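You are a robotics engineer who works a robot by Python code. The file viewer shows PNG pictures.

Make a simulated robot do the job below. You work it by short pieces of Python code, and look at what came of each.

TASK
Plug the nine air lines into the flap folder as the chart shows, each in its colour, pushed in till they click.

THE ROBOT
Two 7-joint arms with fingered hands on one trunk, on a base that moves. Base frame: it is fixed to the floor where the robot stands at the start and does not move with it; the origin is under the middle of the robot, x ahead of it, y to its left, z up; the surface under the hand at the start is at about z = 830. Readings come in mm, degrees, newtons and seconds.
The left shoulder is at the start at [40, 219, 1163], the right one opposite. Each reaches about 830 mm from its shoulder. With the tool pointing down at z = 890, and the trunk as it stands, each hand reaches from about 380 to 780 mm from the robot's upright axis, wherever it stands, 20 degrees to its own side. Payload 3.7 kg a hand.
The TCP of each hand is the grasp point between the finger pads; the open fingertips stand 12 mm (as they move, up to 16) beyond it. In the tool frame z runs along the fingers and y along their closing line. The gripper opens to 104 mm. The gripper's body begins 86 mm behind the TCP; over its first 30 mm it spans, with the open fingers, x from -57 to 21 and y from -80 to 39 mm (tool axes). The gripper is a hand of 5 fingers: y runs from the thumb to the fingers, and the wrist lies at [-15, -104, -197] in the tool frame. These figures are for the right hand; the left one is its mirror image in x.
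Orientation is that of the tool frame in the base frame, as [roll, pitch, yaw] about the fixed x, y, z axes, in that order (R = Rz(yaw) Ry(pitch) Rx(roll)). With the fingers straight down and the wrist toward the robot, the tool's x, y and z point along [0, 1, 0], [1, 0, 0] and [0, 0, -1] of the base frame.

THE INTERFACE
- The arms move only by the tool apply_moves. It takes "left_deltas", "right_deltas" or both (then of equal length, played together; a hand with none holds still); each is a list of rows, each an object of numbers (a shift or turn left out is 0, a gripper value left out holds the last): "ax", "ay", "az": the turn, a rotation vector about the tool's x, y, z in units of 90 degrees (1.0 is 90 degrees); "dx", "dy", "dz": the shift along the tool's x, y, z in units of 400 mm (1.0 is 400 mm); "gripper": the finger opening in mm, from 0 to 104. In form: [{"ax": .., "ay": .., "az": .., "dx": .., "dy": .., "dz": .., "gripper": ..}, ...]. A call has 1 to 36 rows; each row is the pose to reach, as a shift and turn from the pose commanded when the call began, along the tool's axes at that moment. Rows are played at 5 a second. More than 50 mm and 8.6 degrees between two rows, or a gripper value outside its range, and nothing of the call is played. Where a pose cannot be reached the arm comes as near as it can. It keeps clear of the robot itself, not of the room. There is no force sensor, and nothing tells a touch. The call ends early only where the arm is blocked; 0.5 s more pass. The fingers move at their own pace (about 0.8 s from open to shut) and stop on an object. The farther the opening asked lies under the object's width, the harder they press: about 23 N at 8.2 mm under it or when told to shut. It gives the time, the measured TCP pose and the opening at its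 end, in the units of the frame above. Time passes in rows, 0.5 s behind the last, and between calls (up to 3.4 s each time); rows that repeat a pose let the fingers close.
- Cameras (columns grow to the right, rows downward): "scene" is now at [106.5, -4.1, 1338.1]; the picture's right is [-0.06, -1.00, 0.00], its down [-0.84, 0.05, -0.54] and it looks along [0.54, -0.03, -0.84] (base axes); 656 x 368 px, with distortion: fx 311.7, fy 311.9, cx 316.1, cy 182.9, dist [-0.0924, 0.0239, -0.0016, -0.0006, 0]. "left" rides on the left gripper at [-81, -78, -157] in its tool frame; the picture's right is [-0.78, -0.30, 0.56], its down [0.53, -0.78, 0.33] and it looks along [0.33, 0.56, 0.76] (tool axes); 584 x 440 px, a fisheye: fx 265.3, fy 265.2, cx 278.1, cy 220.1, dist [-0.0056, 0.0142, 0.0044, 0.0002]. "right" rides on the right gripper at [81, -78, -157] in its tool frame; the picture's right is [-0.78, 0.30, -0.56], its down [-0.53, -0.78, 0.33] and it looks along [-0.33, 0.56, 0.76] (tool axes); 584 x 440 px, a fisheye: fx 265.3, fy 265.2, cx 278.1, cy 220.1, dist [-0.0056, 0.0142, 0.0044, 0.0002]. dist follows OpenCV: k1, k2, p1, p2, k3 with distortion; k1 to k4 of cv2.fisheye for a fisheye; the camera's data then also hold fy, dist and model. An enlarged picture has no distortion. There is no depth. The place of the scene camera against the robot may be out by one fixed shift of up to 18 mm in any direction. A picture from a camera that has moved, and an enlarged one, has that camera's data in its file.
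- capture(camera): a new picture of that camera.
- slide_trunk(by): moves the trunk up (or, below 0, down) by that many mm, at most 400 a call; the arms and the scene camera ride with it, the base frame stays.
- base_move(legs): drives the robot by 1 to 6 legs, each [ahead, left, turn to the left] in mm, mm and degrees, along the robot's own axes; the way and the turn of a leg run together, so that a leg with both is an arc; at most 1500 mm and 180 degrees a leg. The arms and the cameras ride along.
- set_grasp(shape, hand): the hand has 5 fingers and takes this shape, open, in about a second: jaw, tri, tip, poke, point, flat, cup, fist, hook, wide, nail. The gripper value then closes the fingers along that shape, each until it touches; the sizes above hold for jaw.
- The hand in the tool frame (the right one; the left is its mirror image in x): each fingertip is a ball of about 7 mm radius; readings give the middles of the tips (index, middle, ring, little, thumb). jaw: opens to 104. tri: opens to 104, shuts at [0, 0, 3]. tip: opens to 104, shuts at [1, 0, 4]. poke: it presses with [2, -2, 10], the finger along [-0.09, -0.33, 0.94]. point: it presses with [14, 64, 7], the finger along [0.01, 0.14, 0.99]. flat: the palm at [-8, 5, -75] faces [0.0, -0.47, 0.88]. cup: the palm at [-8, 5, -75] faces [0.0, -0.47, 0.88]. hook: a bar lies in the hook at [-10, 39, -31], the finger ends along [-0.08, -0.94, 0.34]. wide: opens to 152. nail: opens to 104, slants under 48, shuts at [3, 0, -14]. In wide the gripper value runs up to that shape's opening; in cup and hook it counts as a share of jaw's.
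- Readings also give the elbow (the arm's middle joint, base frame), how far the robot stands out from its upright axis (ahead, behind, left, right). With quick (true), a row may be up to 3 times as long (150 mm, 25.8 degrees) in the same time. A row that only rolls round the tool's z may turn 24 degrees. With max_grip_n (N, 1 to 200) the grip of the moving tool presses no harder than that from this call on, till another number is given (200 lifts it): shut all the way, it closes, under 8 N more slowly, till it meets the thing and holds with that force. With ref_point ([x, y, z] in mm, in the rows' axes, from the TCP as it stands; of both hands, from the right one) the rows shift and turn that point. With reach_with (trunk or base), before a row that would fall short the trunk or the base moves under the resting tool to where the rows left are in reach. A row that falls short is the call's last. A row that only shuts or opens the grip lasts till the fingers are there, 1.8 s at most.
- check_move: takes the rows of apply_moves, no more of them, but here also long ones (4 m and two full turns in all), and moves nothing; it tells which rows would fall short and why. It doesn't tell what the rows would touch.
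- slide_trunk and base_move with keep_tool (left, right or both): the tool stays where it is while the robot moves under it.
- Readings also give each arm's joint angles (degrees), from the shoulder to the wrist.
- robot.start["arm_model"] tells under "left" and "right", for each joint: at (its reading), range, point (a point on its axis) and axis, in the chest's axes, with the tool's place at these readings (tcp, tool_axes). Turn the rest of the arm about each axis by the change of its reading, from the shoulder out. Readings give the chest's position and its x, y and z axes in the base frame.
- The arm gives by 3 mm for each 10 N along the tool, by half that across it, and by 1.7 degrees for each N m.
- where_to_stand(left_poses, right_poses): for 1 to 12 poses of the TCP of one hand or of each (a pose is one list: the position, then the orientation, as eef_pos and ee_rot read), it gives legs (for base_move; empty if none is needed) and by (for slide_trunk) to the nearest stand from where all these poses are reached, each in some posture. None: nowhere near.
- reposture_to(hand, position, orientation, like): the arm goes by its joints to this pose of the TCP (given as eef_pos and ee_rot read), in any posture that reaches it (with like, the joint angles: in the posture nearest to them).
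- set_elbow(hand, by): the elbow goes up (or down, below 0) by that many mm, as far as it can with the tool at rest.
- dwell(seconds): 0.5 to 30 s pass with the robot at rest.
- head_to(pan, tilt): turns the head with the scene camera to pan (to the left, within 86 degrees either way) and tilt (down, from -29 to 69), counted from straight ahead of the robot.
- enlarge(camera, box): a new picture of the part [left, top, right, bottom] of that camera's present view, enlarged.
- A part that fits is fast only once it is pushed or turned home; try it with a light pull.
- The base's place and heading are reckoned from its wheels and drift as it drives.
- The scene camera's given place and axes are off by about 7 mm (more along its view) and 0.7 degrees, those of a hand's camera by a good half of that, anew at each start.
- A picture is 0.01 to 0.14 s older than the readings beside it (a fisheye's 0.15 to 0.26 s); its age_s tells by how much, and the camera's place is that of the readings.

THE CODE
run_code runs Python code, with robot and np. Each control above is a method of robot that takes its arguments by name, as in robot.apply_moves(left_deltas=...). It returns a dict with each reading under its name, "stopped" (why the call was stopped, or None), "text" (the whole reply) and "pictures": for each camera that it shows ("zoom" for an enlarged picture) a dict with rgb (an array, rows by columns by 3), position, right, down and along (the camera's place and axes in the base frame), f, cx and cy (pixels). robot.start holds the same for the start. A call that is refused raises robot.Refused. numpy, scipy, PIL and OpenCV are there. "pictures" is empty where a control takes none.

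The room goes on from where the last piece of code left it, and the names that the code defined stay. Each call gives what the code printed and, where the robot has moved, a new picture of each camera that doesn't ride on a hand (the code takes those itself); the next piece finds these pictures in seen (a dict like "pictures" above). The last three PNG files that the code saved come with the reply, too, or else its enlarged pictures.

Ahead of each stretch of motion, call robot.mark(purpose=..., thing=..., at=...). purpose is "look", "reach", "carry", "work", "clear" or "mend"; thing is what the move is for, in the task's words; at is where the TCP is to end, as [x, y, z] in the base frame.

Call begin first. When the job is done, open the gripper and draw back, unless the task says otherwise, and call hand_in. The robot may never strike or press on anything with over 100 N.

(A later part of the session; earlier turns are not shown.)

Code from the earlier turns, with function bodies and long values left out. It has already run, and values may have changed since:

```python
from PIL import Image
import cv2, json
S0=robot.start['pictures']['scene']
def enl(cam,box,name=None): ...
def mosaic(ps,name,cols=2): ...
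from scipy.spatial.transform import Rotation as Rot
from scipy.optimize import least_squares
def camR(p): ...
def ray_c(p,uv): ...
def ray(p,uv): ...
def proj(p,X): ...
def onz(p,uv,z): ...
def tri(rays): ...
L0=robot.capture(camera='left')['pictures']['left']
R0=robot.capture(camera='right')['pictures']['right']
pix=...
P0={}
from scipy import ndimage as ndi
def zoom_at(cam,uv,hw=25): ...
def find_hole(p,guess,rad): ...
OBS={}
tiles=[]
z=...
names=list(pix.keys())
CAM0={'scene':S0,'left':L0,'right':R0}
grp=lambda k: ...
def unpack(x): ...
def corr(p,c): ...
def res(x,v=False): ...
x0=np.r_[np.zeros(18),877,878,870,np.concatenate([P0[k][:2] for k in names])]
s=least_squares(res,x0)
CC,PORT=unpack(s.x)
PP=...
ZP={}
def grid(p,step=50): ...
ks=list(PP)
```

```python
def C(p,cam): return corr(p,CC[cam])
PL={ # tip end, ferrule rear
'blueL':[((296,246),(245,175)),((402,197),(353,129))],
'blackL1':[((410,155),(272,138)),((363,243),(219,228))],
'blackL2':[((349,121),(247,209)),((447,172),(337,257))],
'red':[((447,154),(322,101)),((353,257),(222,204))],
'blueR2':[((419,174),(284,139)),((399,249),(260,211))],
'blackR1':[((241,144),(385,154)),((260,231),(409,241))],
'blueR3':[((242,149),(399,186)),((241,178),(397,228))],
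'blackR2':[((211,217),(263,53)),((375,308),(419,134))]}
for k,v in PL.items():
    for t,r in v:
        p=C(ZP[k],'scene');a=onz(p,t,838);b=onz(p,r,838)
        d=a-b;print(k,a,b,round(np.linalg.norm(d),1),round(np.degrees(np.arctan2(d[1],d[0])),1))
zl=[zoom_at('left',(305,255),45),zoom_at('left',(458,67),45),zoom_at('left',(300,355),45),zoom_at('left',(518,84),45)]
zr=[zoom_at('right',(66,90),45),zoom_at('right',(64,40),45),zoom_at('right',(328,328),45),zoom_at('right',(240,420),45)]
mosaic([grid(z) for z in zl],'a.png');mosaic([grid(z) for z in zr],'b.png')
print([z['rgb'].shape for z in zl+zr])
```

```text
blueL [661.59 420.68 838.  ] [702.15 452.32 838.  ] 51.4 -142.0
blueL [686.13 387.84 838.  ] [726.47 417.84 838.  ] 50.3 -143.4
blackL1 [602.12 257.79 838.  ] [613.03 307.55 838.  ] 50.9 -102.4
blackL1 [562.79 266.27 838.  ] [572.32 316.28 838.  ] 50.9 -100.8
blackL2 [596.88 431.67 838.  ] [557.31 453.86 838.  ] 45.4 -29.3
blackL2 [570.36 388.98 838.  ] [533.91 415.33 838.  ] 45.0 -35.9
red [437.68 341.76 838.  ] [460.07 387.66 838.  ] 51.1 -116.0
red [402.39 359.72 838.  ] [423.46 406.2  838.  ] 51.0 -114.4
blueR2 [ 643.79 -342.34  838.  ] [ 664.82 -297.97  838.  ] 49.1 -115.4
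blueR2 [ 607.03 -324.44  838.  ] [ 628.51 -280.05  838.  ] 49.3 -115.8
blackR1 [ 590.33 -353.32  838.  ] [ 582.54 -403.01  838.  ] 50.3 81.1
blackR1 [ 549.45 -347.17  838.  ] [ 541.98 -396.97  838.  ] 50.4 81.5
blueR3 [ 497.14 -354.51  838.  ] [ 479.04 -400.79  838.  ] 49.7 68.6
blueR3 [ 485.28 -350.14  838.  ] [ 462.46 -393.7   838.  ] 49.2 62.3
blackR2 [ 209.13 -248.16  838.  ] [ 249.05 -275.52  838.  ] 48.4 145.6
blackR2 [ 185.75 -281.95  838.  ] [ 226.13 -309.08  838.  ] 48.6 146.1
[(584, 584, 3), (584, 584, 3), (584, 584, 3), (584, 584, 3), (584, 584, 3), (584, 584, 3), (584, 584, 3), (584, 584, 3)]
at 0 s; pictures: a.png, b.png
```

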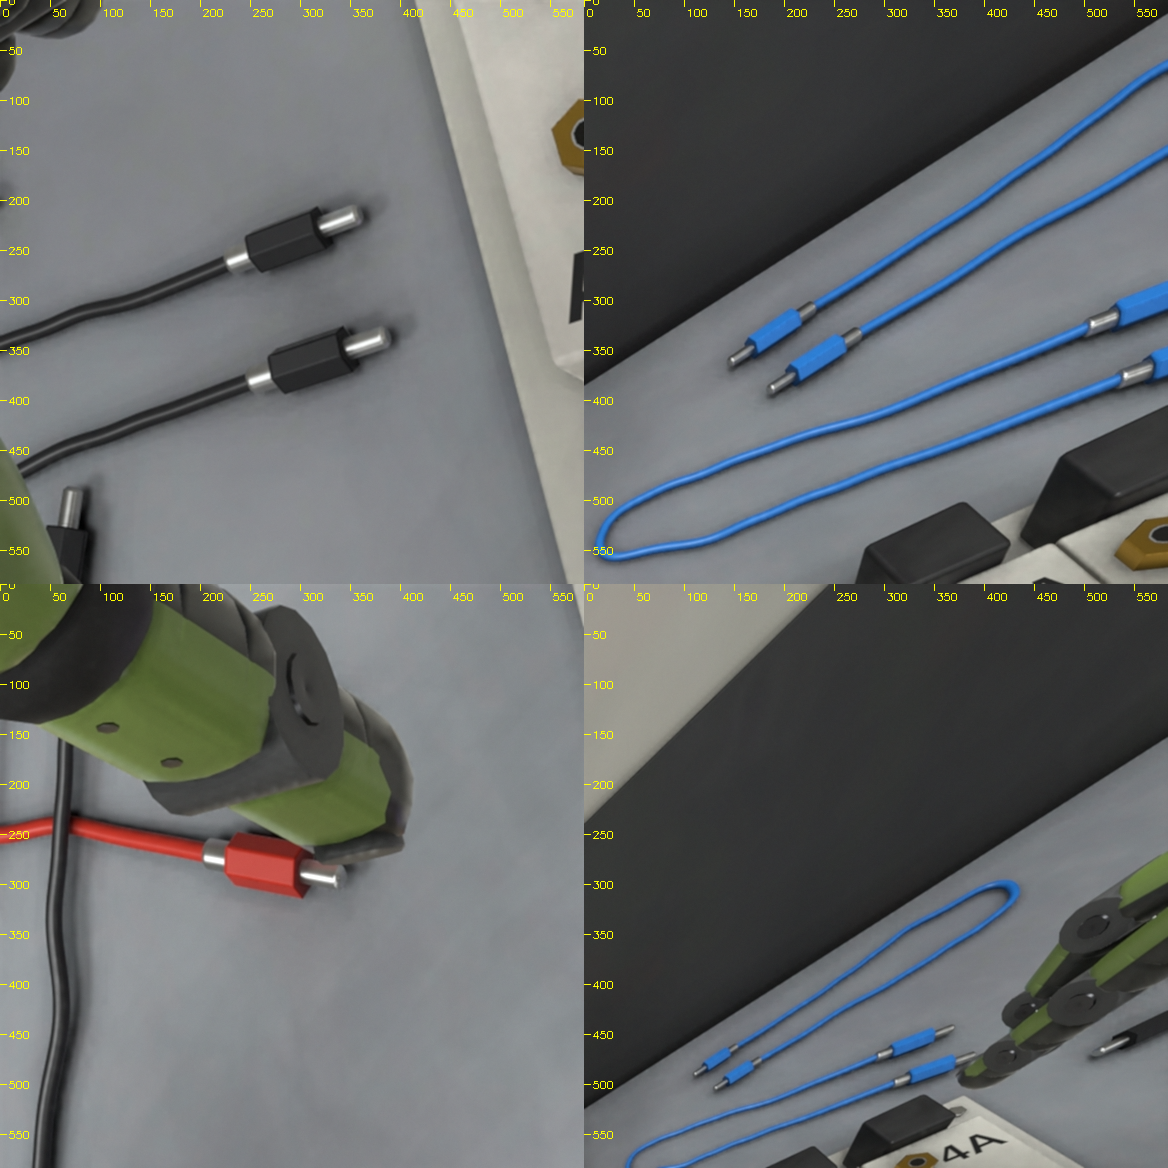

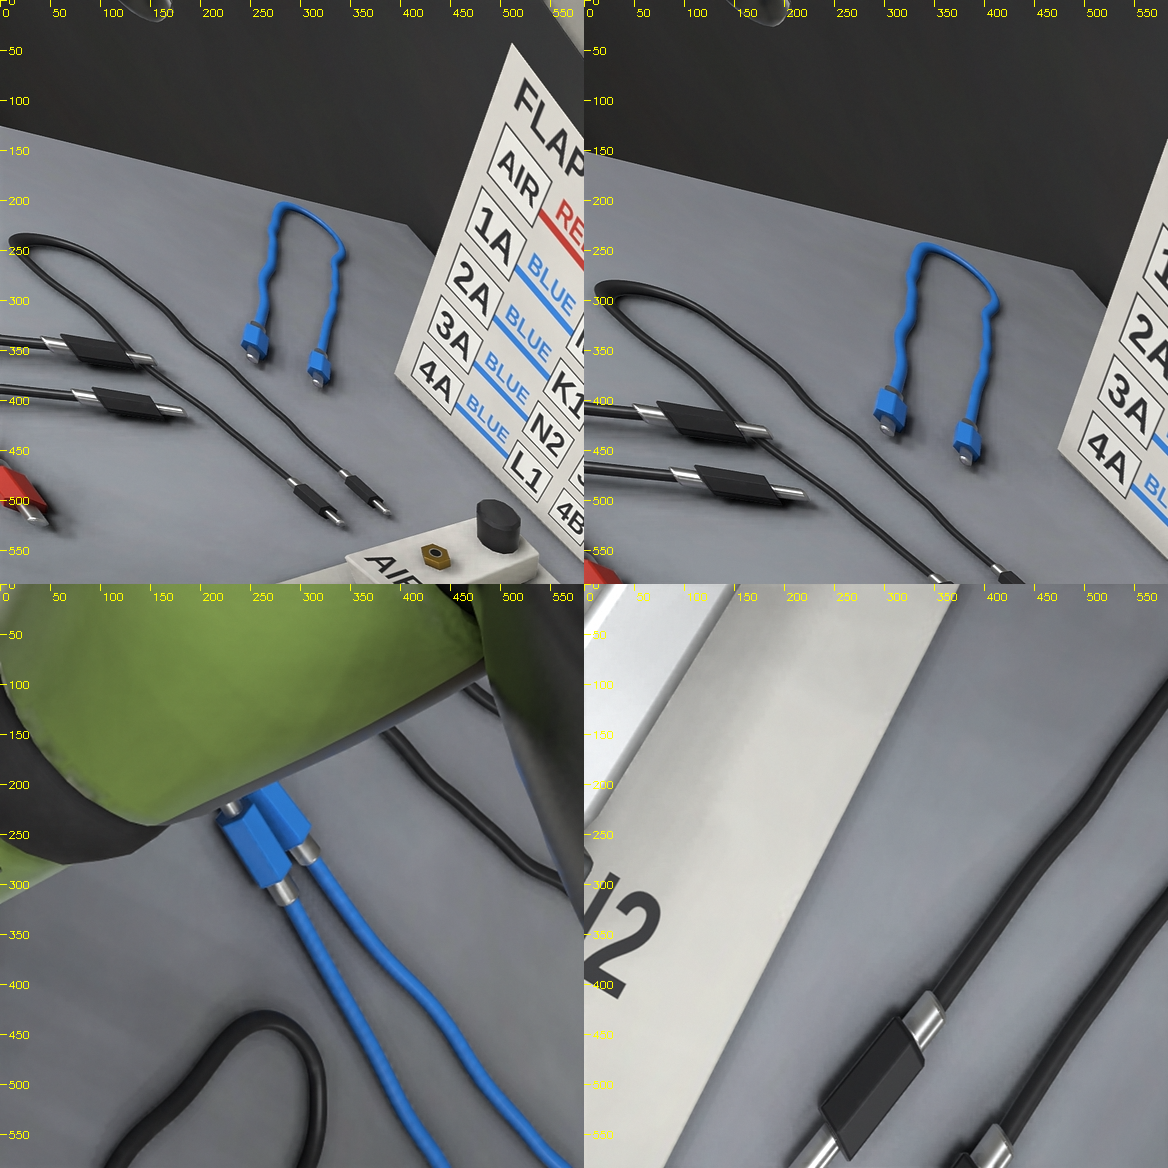

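```python
def R_(p,cam,uv): q=C(p,cam);return (q['position'],ray(q,uv))
T=[('blackL1 a tip',[(ZP['blackL1'],'scene',(410,155)),(zl[0],'left',(361,214)),(zr[0],'right',(388,512))]),
('blackL1 a rear',[(ZP['blackL1'],'scene',(272,138)),(zl[0],'left',(228,264)),(zr[0],'right',(341,471))]),
('blackL1 b tip',[(ZP['blackL1'],'scene',(363,243)),(zl[0],'left',(388,336)),(zr[0],'right',(342,523))]),
('blackL2 a tip',[(ZP['blackL2'],'scene',(349,121)),(zl[0],'left',(73,488)),(zr[1],'right',(186,432))]),
('blackL2 a rear',[(ZP['blackL2'],'scene',(247,209)),(zr[1],'right',(54,411))]),
('blackL2 b tip',[(ZP['blackL2'],'scene',(447,172)),(zr[1],'right',(220,494))]),
('blackL2 b rear',[(ZP['blackL2'],'scene',(337,257)),(zr[1],'right',(91,475))]),
('blueL a tip',[(ZP['blueL'],'scene',(296,246)),(zr[1],'right',(303,429))]),
('red b tip',[(ZP['red'],'scene',(353,257)),(zl[2],'left',(345,295))]),
('blueR3 b rear',[(ZP['blueR3'],'scene',(397,228)),(zr[2],'right',(289,316))]),
('blueR3 a rear',[(ZP['blueR3'],'scene',(399,186)),(zr[2],'right',(312,276))]),
('blackR2 a rear',[(ZP['blackR2'],'scene',(263,53)),(zr[3],'right',(352,417))]),
('blueR1 a rear',[(ZP['blueR1'],'scene',(413,166)),(zl[1],'left',(230,306))]),
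('blueR1 b rear',[(ZP['blueR1'],'scene',(423,232)),(zl[1],'left',(276,332))]),
]
for n,v in T:
    X,e=tri([R_(*a) for a in v]);print(n,X,np.array(e))
Sc=C(S0,'scene')
# top-down view
def topdown(p,z,x0=100,x1=900,y0=-750,y1=750,s=1.0):
    xs=np.arange(x1,x0,-s);ys=np.arange(y1,y0,-s)
    X,Y=np.meshgrid(xs,ys,indexing='ij');uv=proj(p,np.c_[X.ravel(),Y.ravel(),np.full(X.size,z)]).reshape(*X.shape,2).astype(np.float32)
    im=cv2.remap(p['rgb'],uv[...,0],uv[...,1],cv2.INTER_CUBIC)
    for x in range(int(x0),int(x1),100): cv2.putText(im,str(x),(0,int((x1-x)/s)),0,.4,(255,255,0),1);cv2.line(im,(0,int((x1-x)/s)),(30,int((x1-x)/s)),(255,255,0),1)
    for y in range(int(np.ceil(y0/100)*100),int(y1),100): cv2.putText(im,str(y),(int((y1-y)/s),22),0,.4,(255,255,0),1);cv2.line(im,(int((y1-y)/s),0),(int((y1-y)/s),10),(255,255,0),1)
    return im
Image.fromarray(topdown(Sc,834)).save('a.png')
CH=[('AIR','P'),('1A','M1'),('2A','K1'),('3A','N2'),('4A','L1'),('1B','M2'),('2B','K2'),('3B','N1'),('4B','L2')]
for a,b in CH: print(a,b,round(np.linalg.norm(PORT[a]-PORT[b])))
print(onz(C(zl[1],'left'),[(145,363),(186,392)],838))
```

```text
blackL1 a tip [597.58 255.59 843.67] [0.89 0.5  1.14]
blackL1 a rear [606.39 303.17 845.02] [0.19 0.12 0.29]
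blackL1 b tip [558.15 263.82 843.96] [0.82 0.56 0.91]
blackL2 a tip [548.23 366.31 895.48] [14.36 10.75 10.05]
blackL2 a rear [550.25 446.2  846.3 ] [0.13 0.13]
blackL2 b tip [567.9  386.81 841.31] [0.46 0.46]
blackL2 b rear [526.54 407.54 846.65] [0.27 0.27]
blueL a tip [658.41 418.16 841.97] [0.85 0.85]
red b tip [398.4  354.62 845.13] [0.23 0.23]
blueR3 b rear [ 459.4  -390.23  842.56] [0.03 0.03]
blueR3 a rear [ 474.58 -395.84  844.22] [0.06 0.06]
blackR2 a rear [ 248.19 -273.55  841.18] [0.25 0.25]
blueR1 a rear [ 787.39 -260.58  843.8 ] [0.08 0.08]
blueR1 b rear [ 747.17 -256.2   843.68] [0.04 0.04]
AIR P 112
1A M1 187
2A K1 267
3A N2 278
4A L1 286
1B M2 235
2B K2 303
3B N1 129
4B L2 320
[[ 798.29 -216.37  838.  ]
 [ 755.94 -211.29  838.  ]]
at 0 s; pictures: a.png
```

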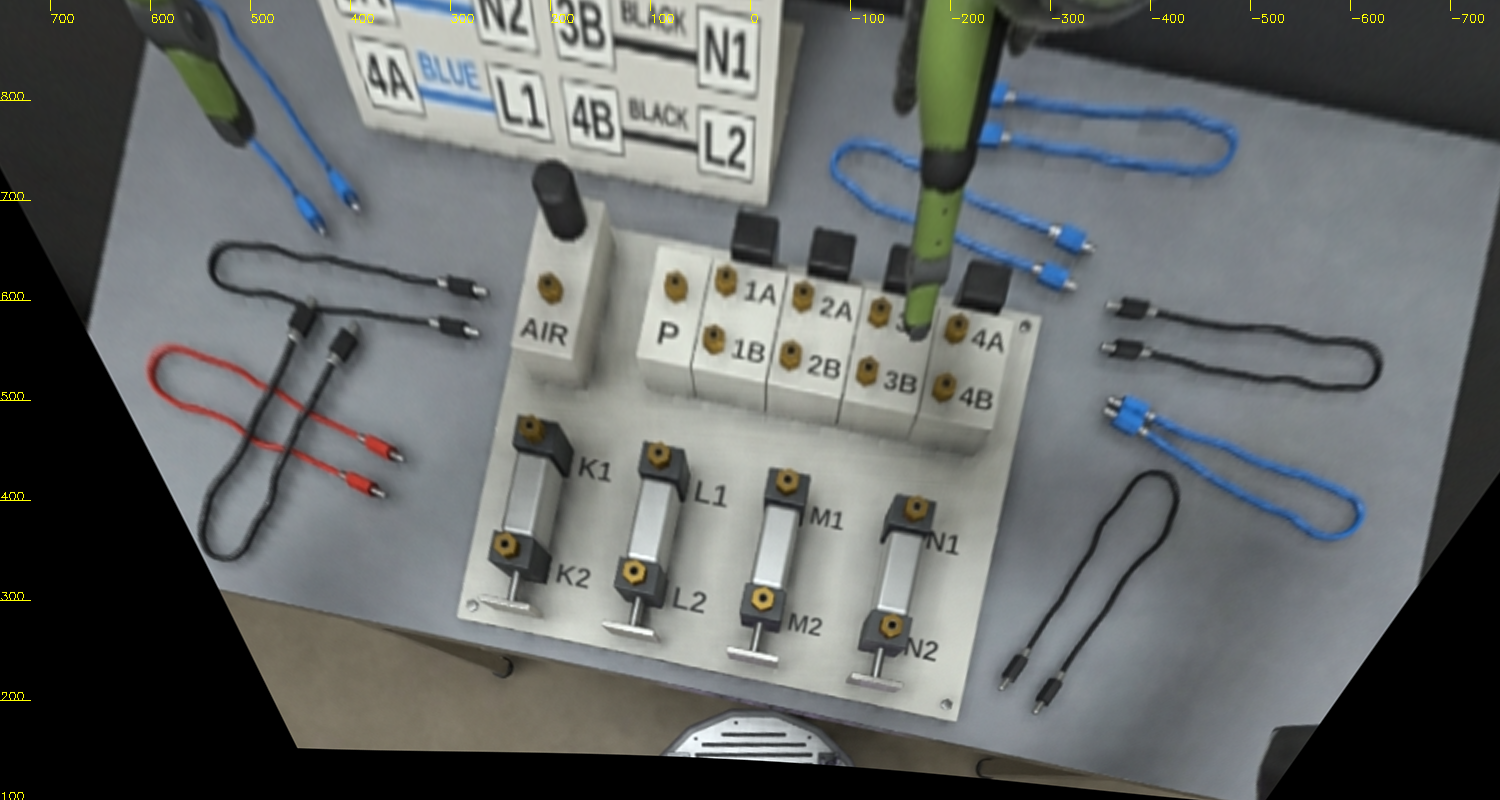

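```python
robot.mark(purpose='reach',thing='air line plug (shape the left hand for a pinch)',at=[447.7,200.1,1131.9])
r=robot.set_grasp(shape='tip',hand='left')
print(r['text'])
LAST=r
p=robot.capture(camera='left')['pictures']['left'];q=robot.capture(camera='right')['pictures']['right']
mosaic([cv2.resize(p['rgb'],None,fx=2,fy=2,interpolation=cv2.INTER_CUBIC)],'a.png',1)
z=enl('scene',[0,0,200,112],'b.png')
```

```text
time: 0.9
left_eef_pos: [447.7, 199.6, 1131.8]
left_ee_rot: [-179.9, 0.0, 90.0]
left_finger_gap: 103.3
left_shape: tip
left_fingertips: [[-1.1, 57.4, 3.0], [8.9, -2.6, -42.2], [24.7, -8.0, -49.5], [36.7, -8.9, -56.3], [0.4, -58.5, 2.0]]
left_joint angles: [85.1, 46.5, -47.5, 118.8, 69.2, -110.5, 58.0]
left_elbow: [270.9, 439.5, 1156.3]
right_eef_pos: [414.9, -99.3, 1077.2]
right_ee_rot: [-179.8, 0.0, 90.1]
right_finger_gap: 103.5
right_shape: jaw
right_fingertips: [[5.3, 58.2, 2.8], [-11.4, 59.2, 3.5], [-28.2, 58.8, 0.0], [-43.1, 56.8, -18.3], [0.2, -58.7, 1.8]]
right_joint angles: [93.6, 37.0, -68.8, 127.1, 68.4, -105.0, 82.2]
right_elbow: [303.8, -392.6, 1184.5]
trunk travel left (down, up): [-400.0, 71.0]
robot x, y, heading: [-2.8, -1.3, 0.0]
stands out: [515.0, 343.0, 516.0, 466.0]
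chest position: [2.7, 1.0, 1162.5]
chest axes: [[1.0, 0.0, -0.0021], [0.0, 1.0, -0.0004], [0.0021, 0.0004, 1.0]]
head pan, tilt: [-3.2, 57.3]
at 1 s; pictures: scene, a.png, b.png
```

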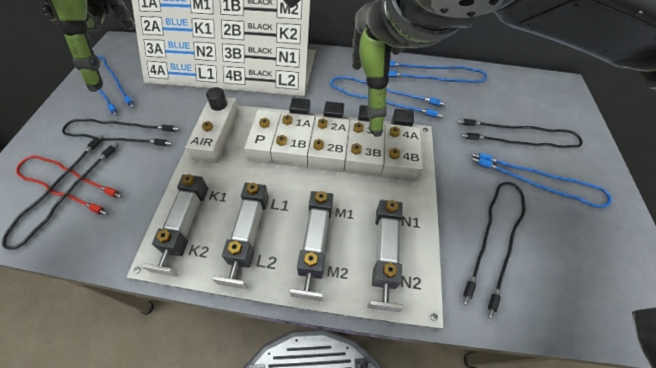

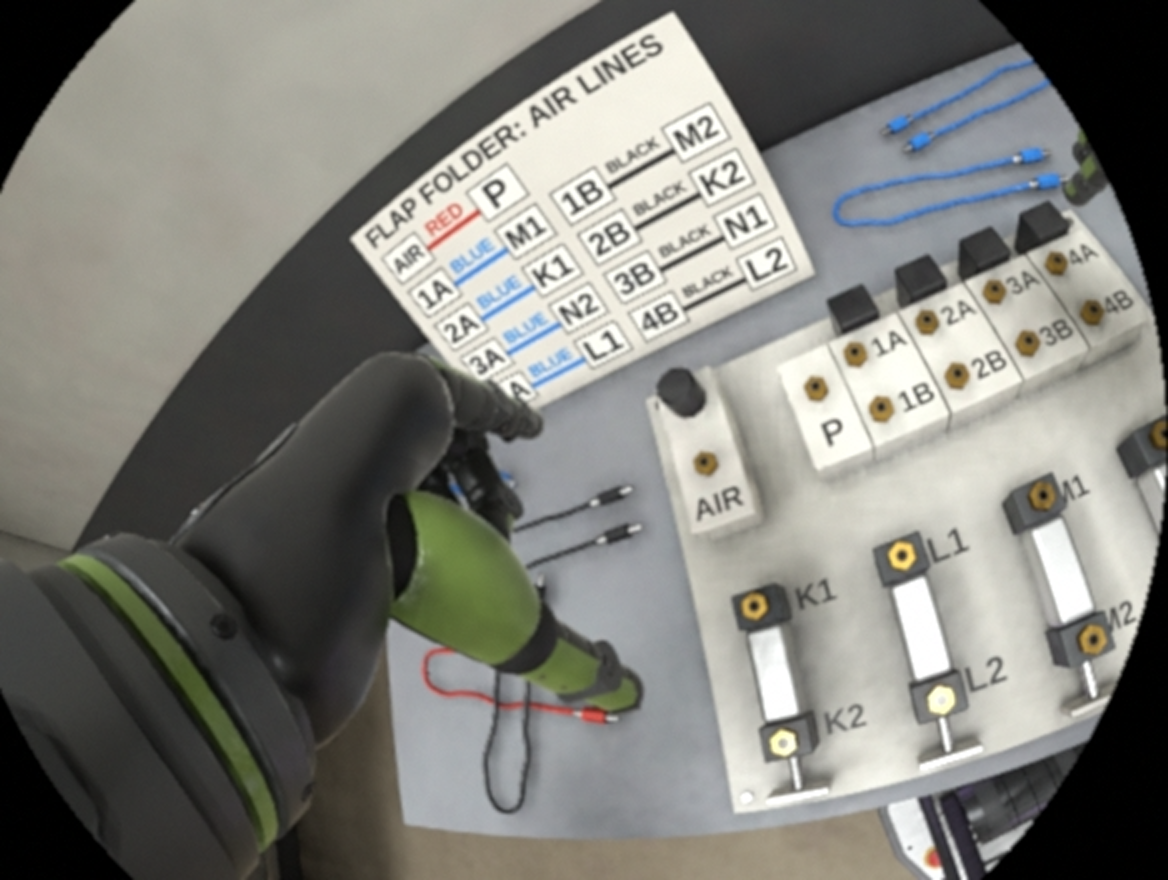

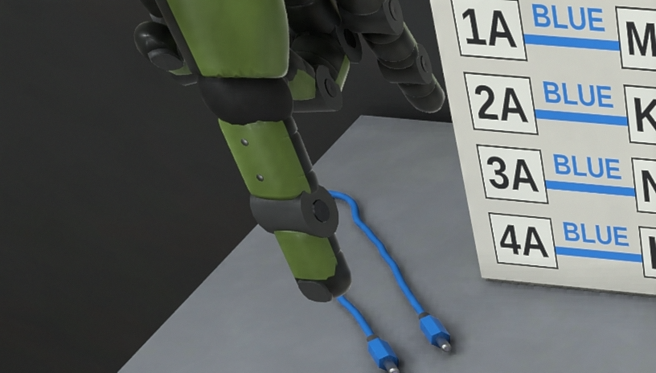

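```python
AM=robot.start['arm_model']
def fk(hand,q,full=False):
    m=AM[hand];R=np.eye(3);t=np.zeros(3);pts=[];axs=[]
    for i in range(7):
        p=np.array(m['point'][i]);a=np.array(m['axis'][i]);a=a/np.linalg.norm(a)
        pts.append(R@p+t);axs.append(R@a)
        Ri=cv2.Rodrigues(a*np.radians(q[i]-m['at'][i]))[0]
        t=R@(p-Ri@p)+t;R=R@Ri
    P=R@np.array(m['tcp'])+t;RR=R@np.array(m['tool_axes']).T
    return (P,RR,np.array(pts),np.array(axs)) if full else (P,RR)
def chest(r=None):
    r=r or LAST;return np.array(r['chest position']),np.array(r['chest axes']).T
def ik(hand,P,R,q0,ch=None,it=60,center=0.02):
    c,A=ch or chest();P=A.T@(np.array(P)-c);R=A.T@R
    rg=np.array(AM[hand]['range']);lo,hi=rg[:,0]+2,rg[:,1]-2;q=np.clip(np.array(q0,float),lo,hi);mid=(lo+hi)/2
    for k in range(it):
        p,r,pts,ax=fk(hand,q,True)
        e=np.r_[(P-p)/300,cv2.Rodrigues(R@r.T)[0].ravel()]
        if np.linalg.norm(e)<1e-3 and k>3: break
        J=np.vstack([np.cross(ax,p-pts).T/300,ax.T])
        u=(q-mid)/(hi-lo)*2;W=np.diag(1/(1+4*u**8))
        Ji=W@J.T@np.linalg.inv(J@W@J.T+1e-3*np.eye(6));dq=Ji@e+(np.eye(7)-Ji@J)@(-center*u**3*5)
        dq*=min(1,0.4/np.abs(dq).max());q=np.clip(q+np.degrees(dq),lo,hi)
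    return q,np.linalg.norm(e[:3])*300,np.degrees(np.linalg.norm(e[3:]))
DN=np.array([0,0,-1.]);UP=-DN
def az(a): return np.array([np.cos(np.radians(a)),np.sin(np.radians(a)),0])
SG={'right':1,'left':-1}
def R_pick(hand,alpha,phi=43,opt=1):
    a=az(alpha);c,s=np.cos(np.radians(phi)),np.sin(np.radians(phi))
    z=DN*c+a*s;x=(a*c-DN*s)*SG[hand]*opt;return np.array([x,np.cross(z,x),z]).T
def R_ins(hand,psi,phi=43,opt=1):
    f=az(psi);c,s=np.cos(np.radians(phi)),np.sin(np.radians(phi))
    z=f*c+DN*s;x=(-f*s+DN*c)*SG[hand]*opt;return np.array([x,np.cross(z,x),z]).T
def eul(R): return Rot.from_matrix(R).as_euler('xyz',degrees=True)
def pose(hand,r=None):
    r=r or LAST;return np.array(r[hand+'_eef_pos']),Rot.from_euler('xyz',r[hand+'_ee_rot'],degrees=True).as_matrix()
def rows_for(hand,poses,ref=None):
    P0_,R0_=ref or pose(hand);out=[]
    for P,R,g in poses:
        d=R0_.T@(np.array(P)-P0_)/400;w=Rot.from_matrix(R0_.T@R).as_rotvec()/(np.pi/2)
        o=dict(dx=d[0],dy=d[1],dz=d[2],ax=w[0],ay=w[1],az=w[2])
        if g is not None:o['gripper']=g
        out.append({k:float(v) for k,v in o.items()})
    return out
PLUG={}
for k,v in PL.items():
    PLUG[k]=[]
    for t,r_ in v:
        p=C(ZP[k],'scene');a=onz(p,t,843.7);b=onz(p,r_,843.7);d=a-b
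        PLUG[k].append((b+d*0.44,np.degrees(np.arctan2(d[1],d[0]))))
PLUG['blueR1']=[(np.array([789,-238,843.7]),85),(np.array([749,-234,843.7]),85)]
for k,v in PLUG.items():
    for P,al in v:
        h='left' if P[1]>0 else 'right'
        q,e1,e2=ik(h,P-[0,0,5],R_pick(h,al),LAST[h+'_joint angles']);print(k,P,round(al),h,q.round(0),round(e1),round(e2))
for k in names:
    for h in ['left','right']:
        ok=[]
        for psi in range(-120,121,30):
            q,e1,e2=ik(h,PORT[k]+[0,0,15],R_ins(h,psi),LAST[h+'_joint angles'],it=40)
            if e1<2 and e2<1: ok.append(psi)
        print(k,h,ok)
```

```text
blueL [677.9  433.21 843.7 ] -142 left [  75.   31.  -34.    5.   85. -100.  -64.] 168 12
blueL [702.03 399.84 843.7 ] -143 left [  77.   28.  -33.    4.   81. -101.  -63.] 182 11
blackL1 [602.7  282.22 843.7 ] -102 left [ 46.  34. -23.  48.  91. -68. -16.] 0 0
blackL1 [563.06 290.74 843.7 ] -101 left [ 35.  42. -21.  64.  94. -64.  -9.] 0 0
blackL2 [569.57 438.84 843.7 ] -29 left [ 15.  56. -22.  94.  19. -46. 108.] 0 0
blackL2 [545.09 398.94 843.7 ] -36 left [ 10.  59. -22. 101.  19. -45. 108.] 0 0
red [446.51 363.09 843.7 ] -116 left [ 23.  55. -16.  68. 110. -78. -28.] 0 0
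red [410.89 381.16 843.7 ] -114 left [ 12.  61. -11.  74. 117. -75. -29.] 0 0
blueR2 [ 649.49 -313.98  843.7 ] -115 right [  81.    1. -115.    4.  102. -113. -142.] 126 18
blueR2 [ 613.4  -296.28  843.7 ] -116 right [  80.   -0. -119.    5.  108. -113. -140.] 98 17
blackR1 [ 580.69 -376.9   843.7 ] 81 right [ 43.  59. -51.  64. 118. -38.  -4.] 0 0
blackR1 [ 540.46 -370.88  843.7 ] 81 right [ 37.  67. -52.  76. 122. -32.  -3.] 0 0
blueR3 [ 482.87 -376.19  843.7 ] 69 right [ 53.  83. -86.  98. 108.  -5.  28.] 0 0
blueR3 [ 468.53 -370.36  843.7 ] 62 right [ 33.  85. -67. 105.  20.  -9. 117.] 0 0
blackR2 [ 230.29 -260.59  843.7 ] 146 right [ 36.  86. -72. 111. 138. -55. -50.] 0 0
blackR2 [ 207.44 -293.87  843.7 ] 146 right [ 45.  91. -85. 110. 142. -58. -59.] 0 0
blueR1 [ 789.  -238.   843.7] 85 right [ 62.  20. -42.  27.  92. -43.  -5.] 80 1
blueR1 [ 749.  -234.   843.7] 85 right [ 61.  20. -35.  27.  87. -46.  -6.] 37 1
AIR left [-60, -30, 0, 30, 60, 90, 120]
AIR right [-30, 0, 30, 60]
P left [-60, -30, 0, 30, 60, 90, 120]
P right [-60, -30, 0, 30, 60]
1A left [-60, -30, 0, 30, 60, 90]
1A right [-90, -60, -30, 0, 30, 60]
1B left [-60, -30, 0, 30, 60, 90, 120]
1B right [-90, -60, -30, 0, 30, 60, 90]
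2A left [-60, -30, 0, 30, 60]
2A right [-120, -90, -60, -30, 0, 30, 60]
2B left [-60, -30, 0, 30, 60, 90]
2B right [-120, -90, -60, -30, 0, 30, 60, 90]
3A left [-60, -30, 0, 30, 60]
3A right [-120, -90, -60, -30, 0, 30, 60]
3B left [-60, -30, 0, 30, 60]
3B right [-120, -90, -60, -30, 0, 30, 60, 90]
4A left [-60, -30, 0, 30]
4A right [-120, -90, -60, -30, 0, 30, 60]
4B left [-60, -30, 0, 30]
4B right [-120, -90, -60, -30, 0, 30, 60, 90]
K1 left [-60, -30, 0, 30, 60, 90, 120]
K1 right [-30, 0, 30, 60, 90]
K2 left [-120, -60, -30, 90, 120]
K2 right [0, 30, 60, 90]
L1 left [-120, -60, -30, 0, 30, 60, 90, 120]
L1 right [-60, -30, 0, 30, 60, 90]
L2 left [-60, 60, 90, 120]
L2 right [-30, 0, 30, 60, 90]
M1 left [-60, -30, 0, 30, 60]
M1 right [-120, -90, -60, -30, 0, 30, 60, 90]
M2 left [-60, 30]
M2 right [60, 90]
N1 left [-60, -30, 0, 30]
N1 right [-120, -90, -60, 30, 60, 90, 120]
N2 left [-60, -30, 0]
N2 right [-120, -90, 60, 90]
at 1 s; pictures: none, as the robot has not moved
```

```python
za=enl('scene',[340,90,440,146]);zb=enl('right',[235,195,325,275]);zc=enl('left',[470,85,560,165]);zd=enl('left',[300,160,390,240]);ze=enl('scene',[170,70,270,126]);zf=enl('right',[90,60,170,130])
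mosaic([grid(z) for z in (za,ze)],'a.png',2);mosaic([grid(z) for z in (zb,zc,zd,zf)],'b.png',2)
zg=enl('left',[400,330,584,440]);zh=enl('right',[0,320,160,440]);mosaic([grid(zg),grid(zh)],'c.png')
print('casters',onz(Sc,(146,307),30),onz(Sc,(470,358),30),'base front',onz(Sc,(312,333),250),onz(Sc,(312,333),150))
print('table edge',onz(Sc,[(0,268),(128,290),(440,345),(630,366)],836))
```

```text
casters [403.9  669.74  30.  ] [ 144.37 -596.75   30.  ] base front [254.    -5.57 250.  ] [265.64  -4.93 150.  ]
table edge [[ 303.76  525.39  836.  ]
 [ 260.58  283.54  836.  ]
 [ 155.48 -195.36  836.  ]
 [ 100.35 -473.04  836.  ]]
at 1 s; pictures: a.png, b.png, c.png
```

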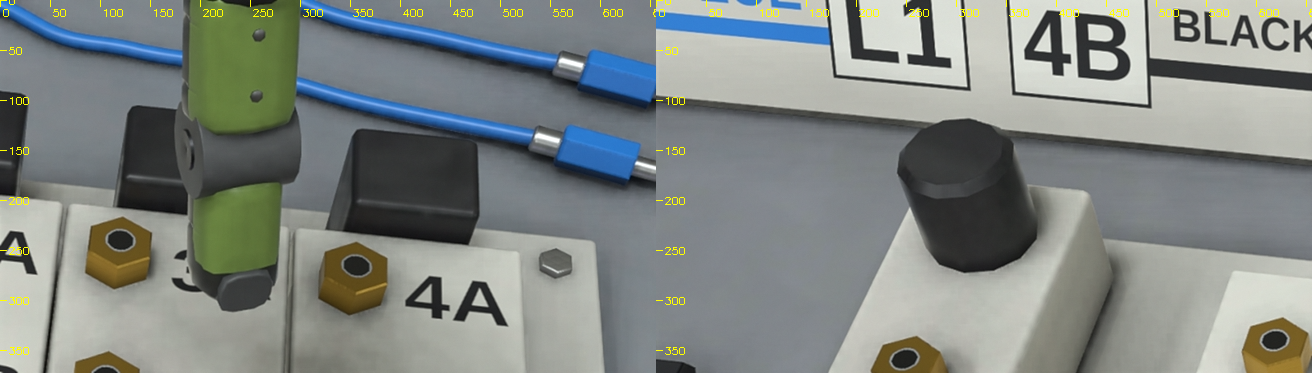

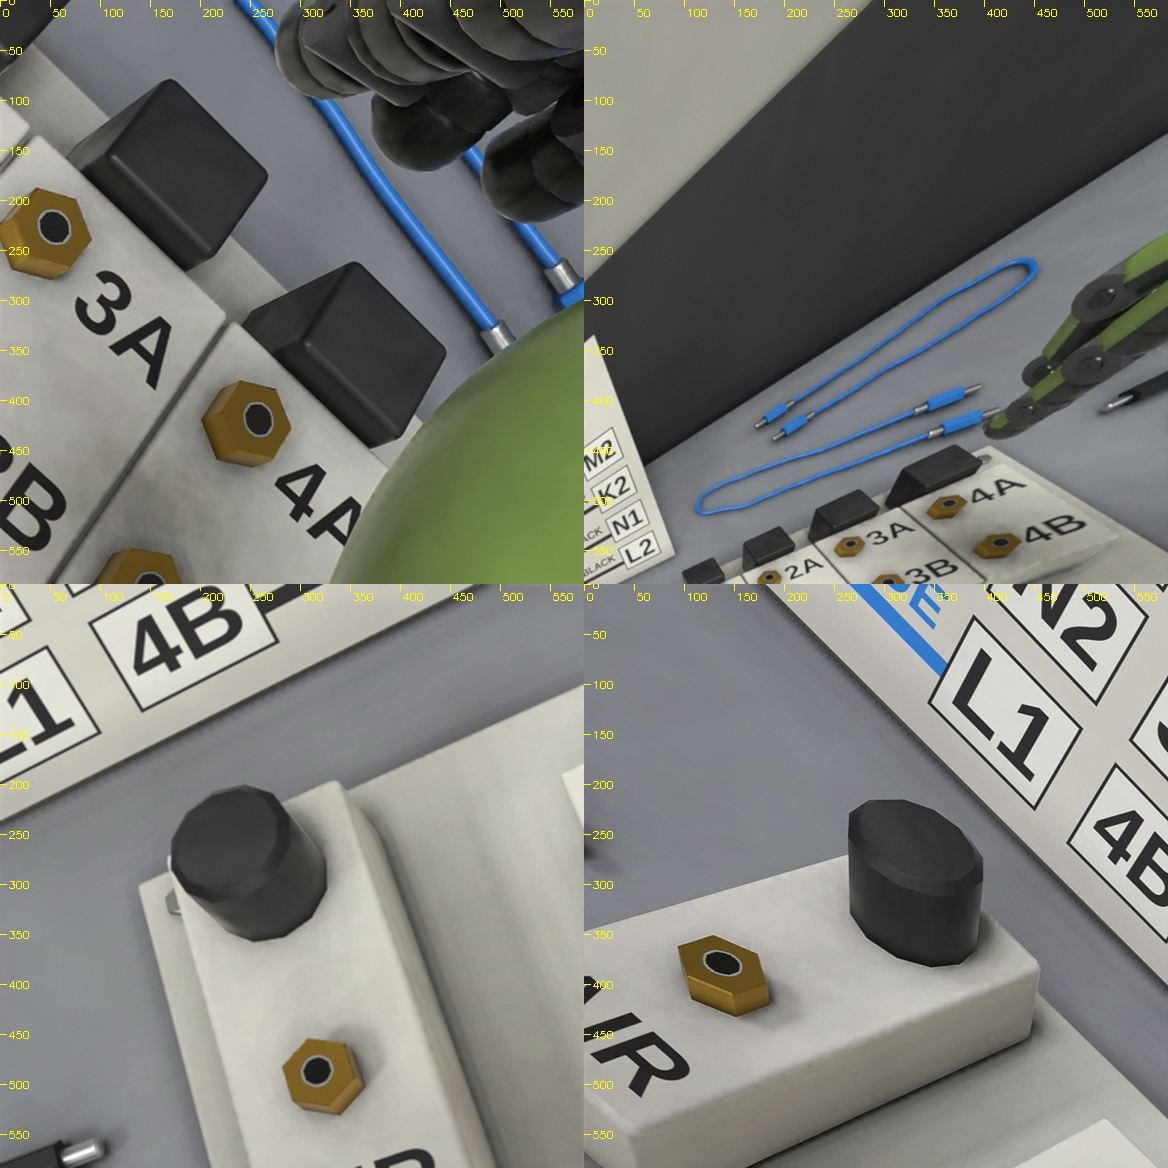

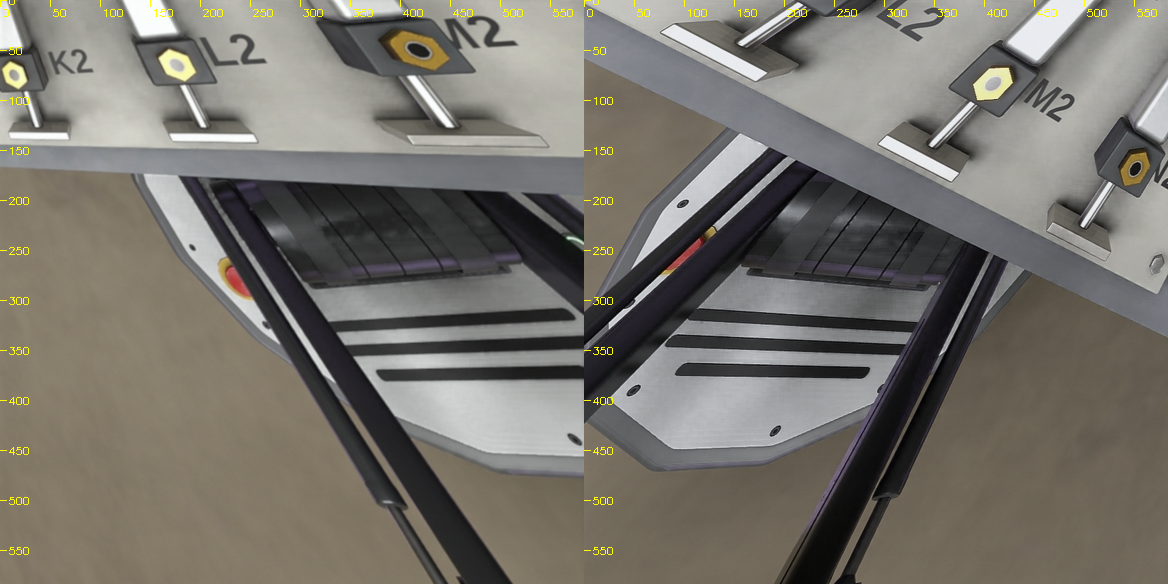

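```python
for n,v in [('sol4 back left',[(za,'scene',(356,130)),(zb,'right',(355,262))]),('sol4 back right',[(za,'scene',(476,139)),(zb,'right',(446,353))]),('sol4 front left',[(za,'scene',(356,192)),(zb,'right',(309,343))]),
 ('knob',[(ze,'scene',(300,152)),(zd,'left',(232,252)),(zf,'right',(330,255))]),('air block corner',[(ze,'scene',(430,192)),(zd,'left',(339,199)),(zf,'right',(454,382))])]:
    X,e=tri([R_(*a) for a in v]);print(n,X,np.array(e))
print('chart corners',onz(Sc,[(144,71),(305,96)],836))
X,e=tri([R_(L0,'left',(175.5,119)),R_(R0,'right',(328.5,36))]);
X,e=tri([R_(L0,'left',(337,6)),R_(R0,'right',(328.5,36))]);print('chart top right',X,e)
P,al=PLUG['blackL2'][1]
Rp=R_pick('left',al)
t=robot.check_move(left_deltas=rows_for('left',[(P+[0,0,60],Rp,26),(P-[0,0,5],Rp,26),(P+[0,0,100],Rp,26),(PORT['K2']+[0,0,60],R_ins('left',-45),26),(PORT['K2']+[0,0,10],R_ins('left',-45),26)]))
print(t)
```

```text
sol4 back left [ 575.43 -195.46  896.22] [0.16 0.16]
sol4 back right [ 566.43 -229.79  898.72] [0.34 0.34]
sol4 front left [ 541.83 -186.96  903.79] [0.1 0.1]
knob [616.8  159.81 922.75] [0.79 0.77 0.77]
air block corner [636.35 128.97 886.62] [0.36 0.34 0.47]
chart corners [[817.82 394.96 836.  ]
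 [690.27 -18.39 836.  ]]
chart top right [ 816.28  -42.52 1095.92] [np.float64(0.5171986668997689), np.float64(0.5171986669000161)]
{'stopped': None, 'text': 'every row is in reach\nleft fingertips at the last pose, as now bent (base frame): [[288.0, 171.0, 904.0], [312.0, 233.0, 943.0], [319.0, 233.0, 959.0], [323.0, 231.0, 972.0], [370.0, 254.0, 906.0]]', 'every row is in reach': '', 'left fingertips at the last pose, as now bent (base frame)': [[288.0, 171.0, 904.0], [312.0, 233.0, 943.0], [319.0, 233.0, 959.0], [323.0, 231.0, 972.0], [370.0, 254.0, 906.0]], 'pictures': {}}
at 1 s; pictures: scene
```

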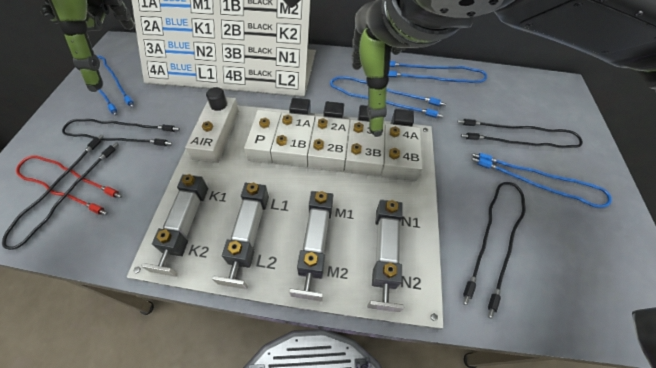

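```python
import time
from scipy.spatial.transform import Slerp
CMD={h:pose(h) for h in ('left','right')};GRIP={'left':104,'right':104}
def ang(Ra,Rb): return np.degrees(np.linalg.norm(Rot.from_matrix(Ra.T@Rb).as_rotvec()))
def path(hand,wps,ease=True):
    """wps: (P,R,g[,mm per row]); rounded corners, even pace"""
    P,R=CMD[hand];g=GRIP[hand];D=[(P,R,g)];T=[0.]
    for w in wps:
        P2=np.array(w[0],float);R2=R if w[1] is None else w[1];g2=g if w[2] is None else w[2];v=w[3] if len(w)>3 else 45
        T.append(T[-1]+max(np.linalg.norm(P2-P)/v,ang(R,R2)/7.8,1e-3 if (np.linalg.norm(P2-P)>0 or ang(R,R2)>0) else 1));D.append((P2,R2,g2));P,R,g=P2,R2,g2
    T=np.array(T);n=max(1,int(np.ceil(T[-1]-1e-6)));ts=np.linspace(0,T[-1],n+1)[1:]
    sl=Slerp(T,Rot.from_matrix([d[1] for d in D]));PS=np.array([d[0] for d in D]);GS=[d[2] for d in D]
    return [(np.array([np.interp(t,T,PS[:,i]) for i in range(3)]),sl(min(t,T[-1])).as_matrix(),float(np.interp(t,T,GS))) for t in ts]
def show(r,hands):
    for h in hands:
        P,R=pose(h,r);print(h,'t',r['time'],'pos',P,'err',P-CMD[h][0],'rot err %.2f'%ang(R,CMD[h][1]),'gap',r[h+'_finger_gap'],'q',np.round(r[h+'_joint angles']),'elbow',r[h+'_elbow'],'chest z',r['chest position'][2])
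    if r['stopped']: print('STOPPED',r['stopped']);print(r['text'])
def play(plan,quiet=False,**kw):
    global LAST
    n=max(len(v) for v in plan.values());plan={h:v+[v[-1]]*(n-len(v)) for h,v in plan.items()}
    for i in range(0,n,36):
        r=robot.apply_moves(**{h+'_deltas':rows_for(h,v[i:i+36],CMD[h]) for h,v in plan.items()},**kw);LAST=r
        for h,v in plan.items():
            e=v[i:i+36][-1];CMD[h]=(e[0],e[1]);GRIP[h]=e[2]
        if r['stopped']: break
    if not quiet or r['stopped']: show(r,plan.keys())
    return r
def check(hand,ps):
    t=robot.check_move(**{hand+'_deltas':rows_for(hand,ps[:36],CMD[hand])});return t['text'].split('fingertips')[0]
def go(hand,wps,chk=True,**kw):
    ps=path(hand,wps)
    if chk:
        t=check(hand,ps)
        if 'every row is in reach' not in t: print('NOT PLAYED',t);return None
    return play({hand:ps},**kw)
def cap(cam): return robot.capture(camera=cam)['pictures'][cam]
def zoom3(cam,X,hw=45,base=None):
    b=base or cap(cam);return zoom_at(cam,proj(C(b,cam),X),hw)
P,al=PLUG['blackL2'][1];P=P-[0,0,5]
Rp=R_pick('left',al)
robot.mark(purpose='reach',thing='black air line, first plug',at=list(P))
r=go('left',[(P+[0,0,60],Rp,30)])
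print(r['left_fingertips'],r['pictures'].keys())
pl=cap('left');Image.fromarray(pl['rgb']).resize((1168,880),Image.LANCZOS).save('a.png')
z1=zoom3('left',P+[0,0,20],45,pl);z2=zoom3('scene',P+[-30,30,80],80);z3=zoom3('right',P+[-30,30,80],45)
mosaic([grid(z1),grid(z2),grid(z3)],'b.png')
```

```text
left t 3.9 pos [546.2 397.6 901.1] err [ 1.11 -1.34  2.4 ] rot err 0.19 gap 28.8 q [ 35.  75. -51. 108.  25. -46. 123.] elbow [107.4, 521.0, 1094.0] chest z 1162.1
[[0.5, 22.1, 3.5], [9.0, -4.2, -46.6], [25.1, -7.7, -55.1], [35.7, -8.5, -62.2], [-0.1, -23.6, 2.8]] dict_keys([])
at 4 s; pictures: scene, a.png, b.png
```

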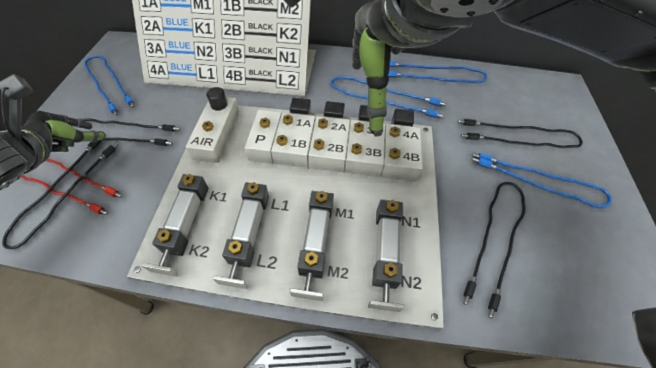

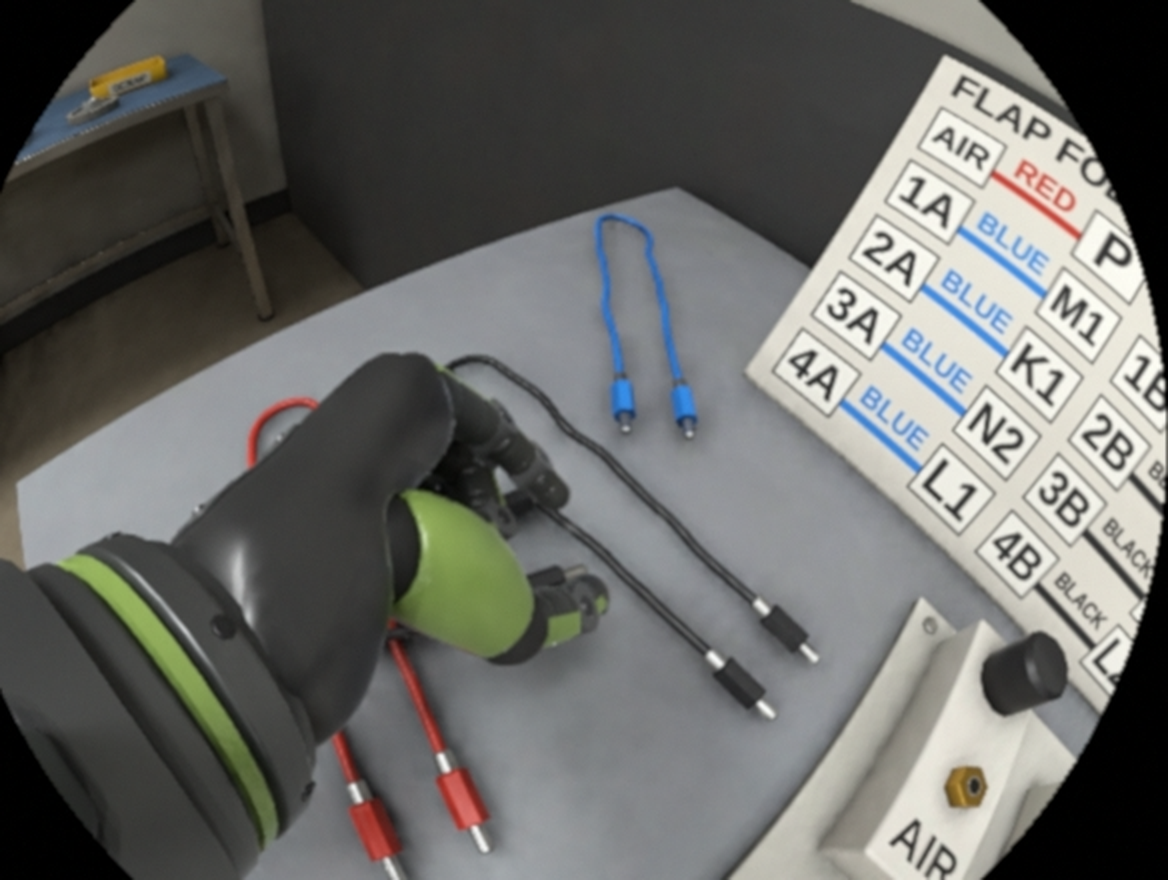

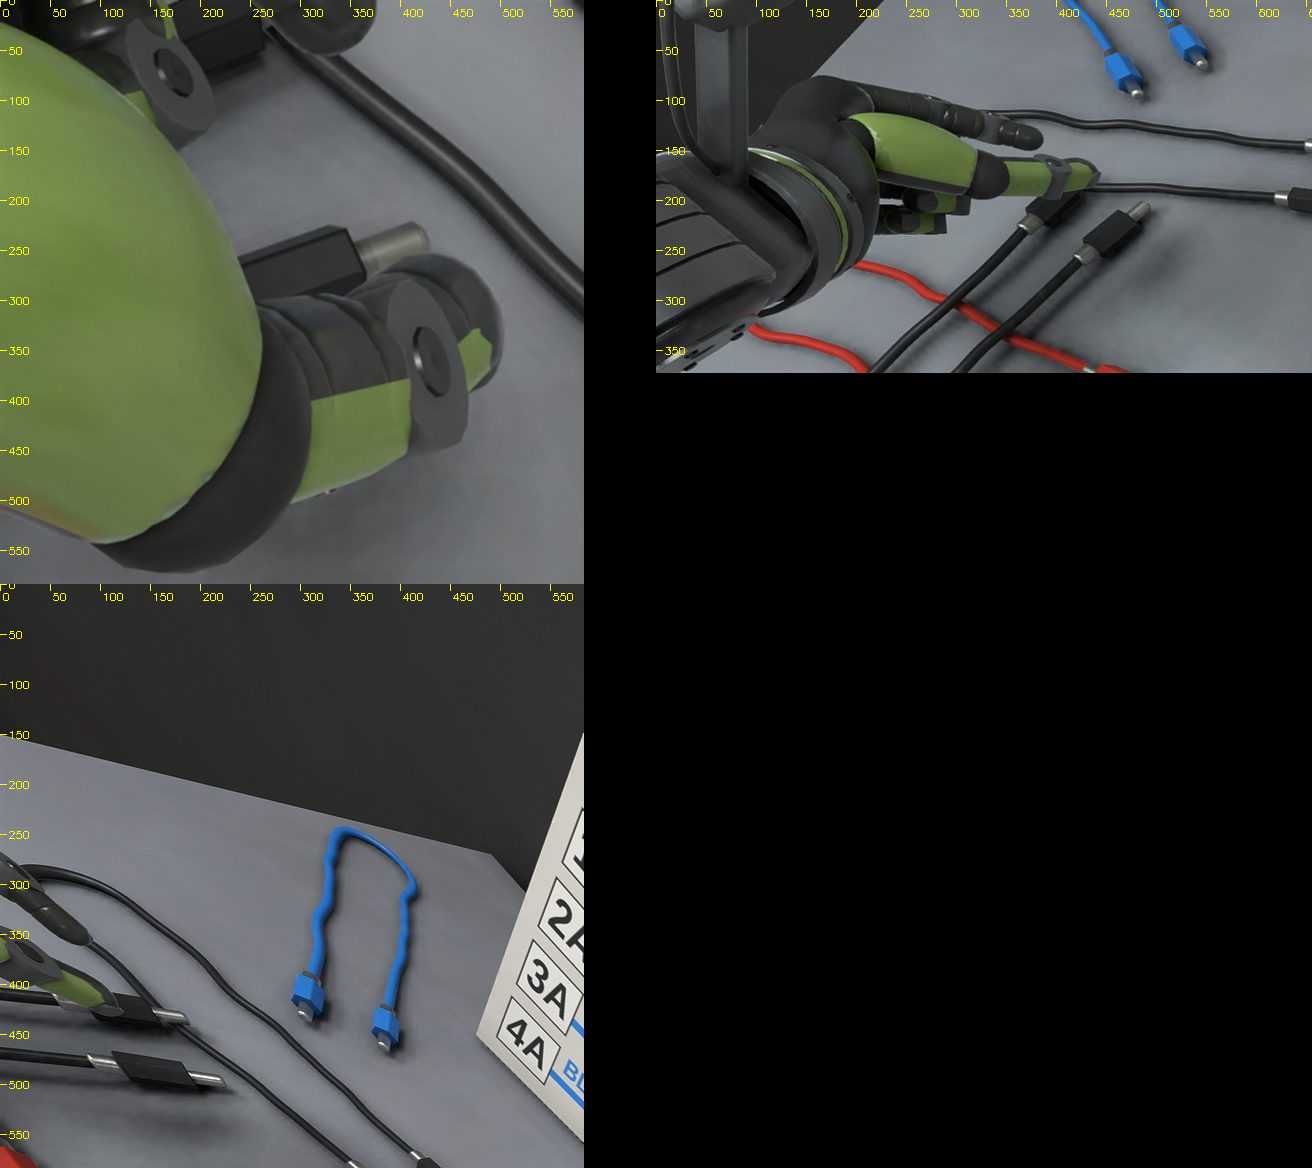

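```python
pl2=cap('left');print(pl['position'],pl2['position'])
L1v={'red0':zoom_at('left',(231,400),42),'blackL1':zoom_at('left',(380,329),45),'blueL':zoom_at('left',(327,203),42),'AIR':zoom_at('left',(483,393),42),'blackL2':z1}
mosaic([grid(L1v[k]) for k in ['red0','blackL1','blueL','AIR']],'a.png')
print([ (k,v['f']) for k,v in L1v.items()])
```

```text
[ 462.8  361.1 1074. ] [ 462.8  361.1 1074. ]
[('red0', 1319.0), ('blackL1', 1238.6), ('blueL', 1740.4), ('AIR', 400.4), ('blackL2', 1611.7)]
at 4 s; pictures: a.png
```

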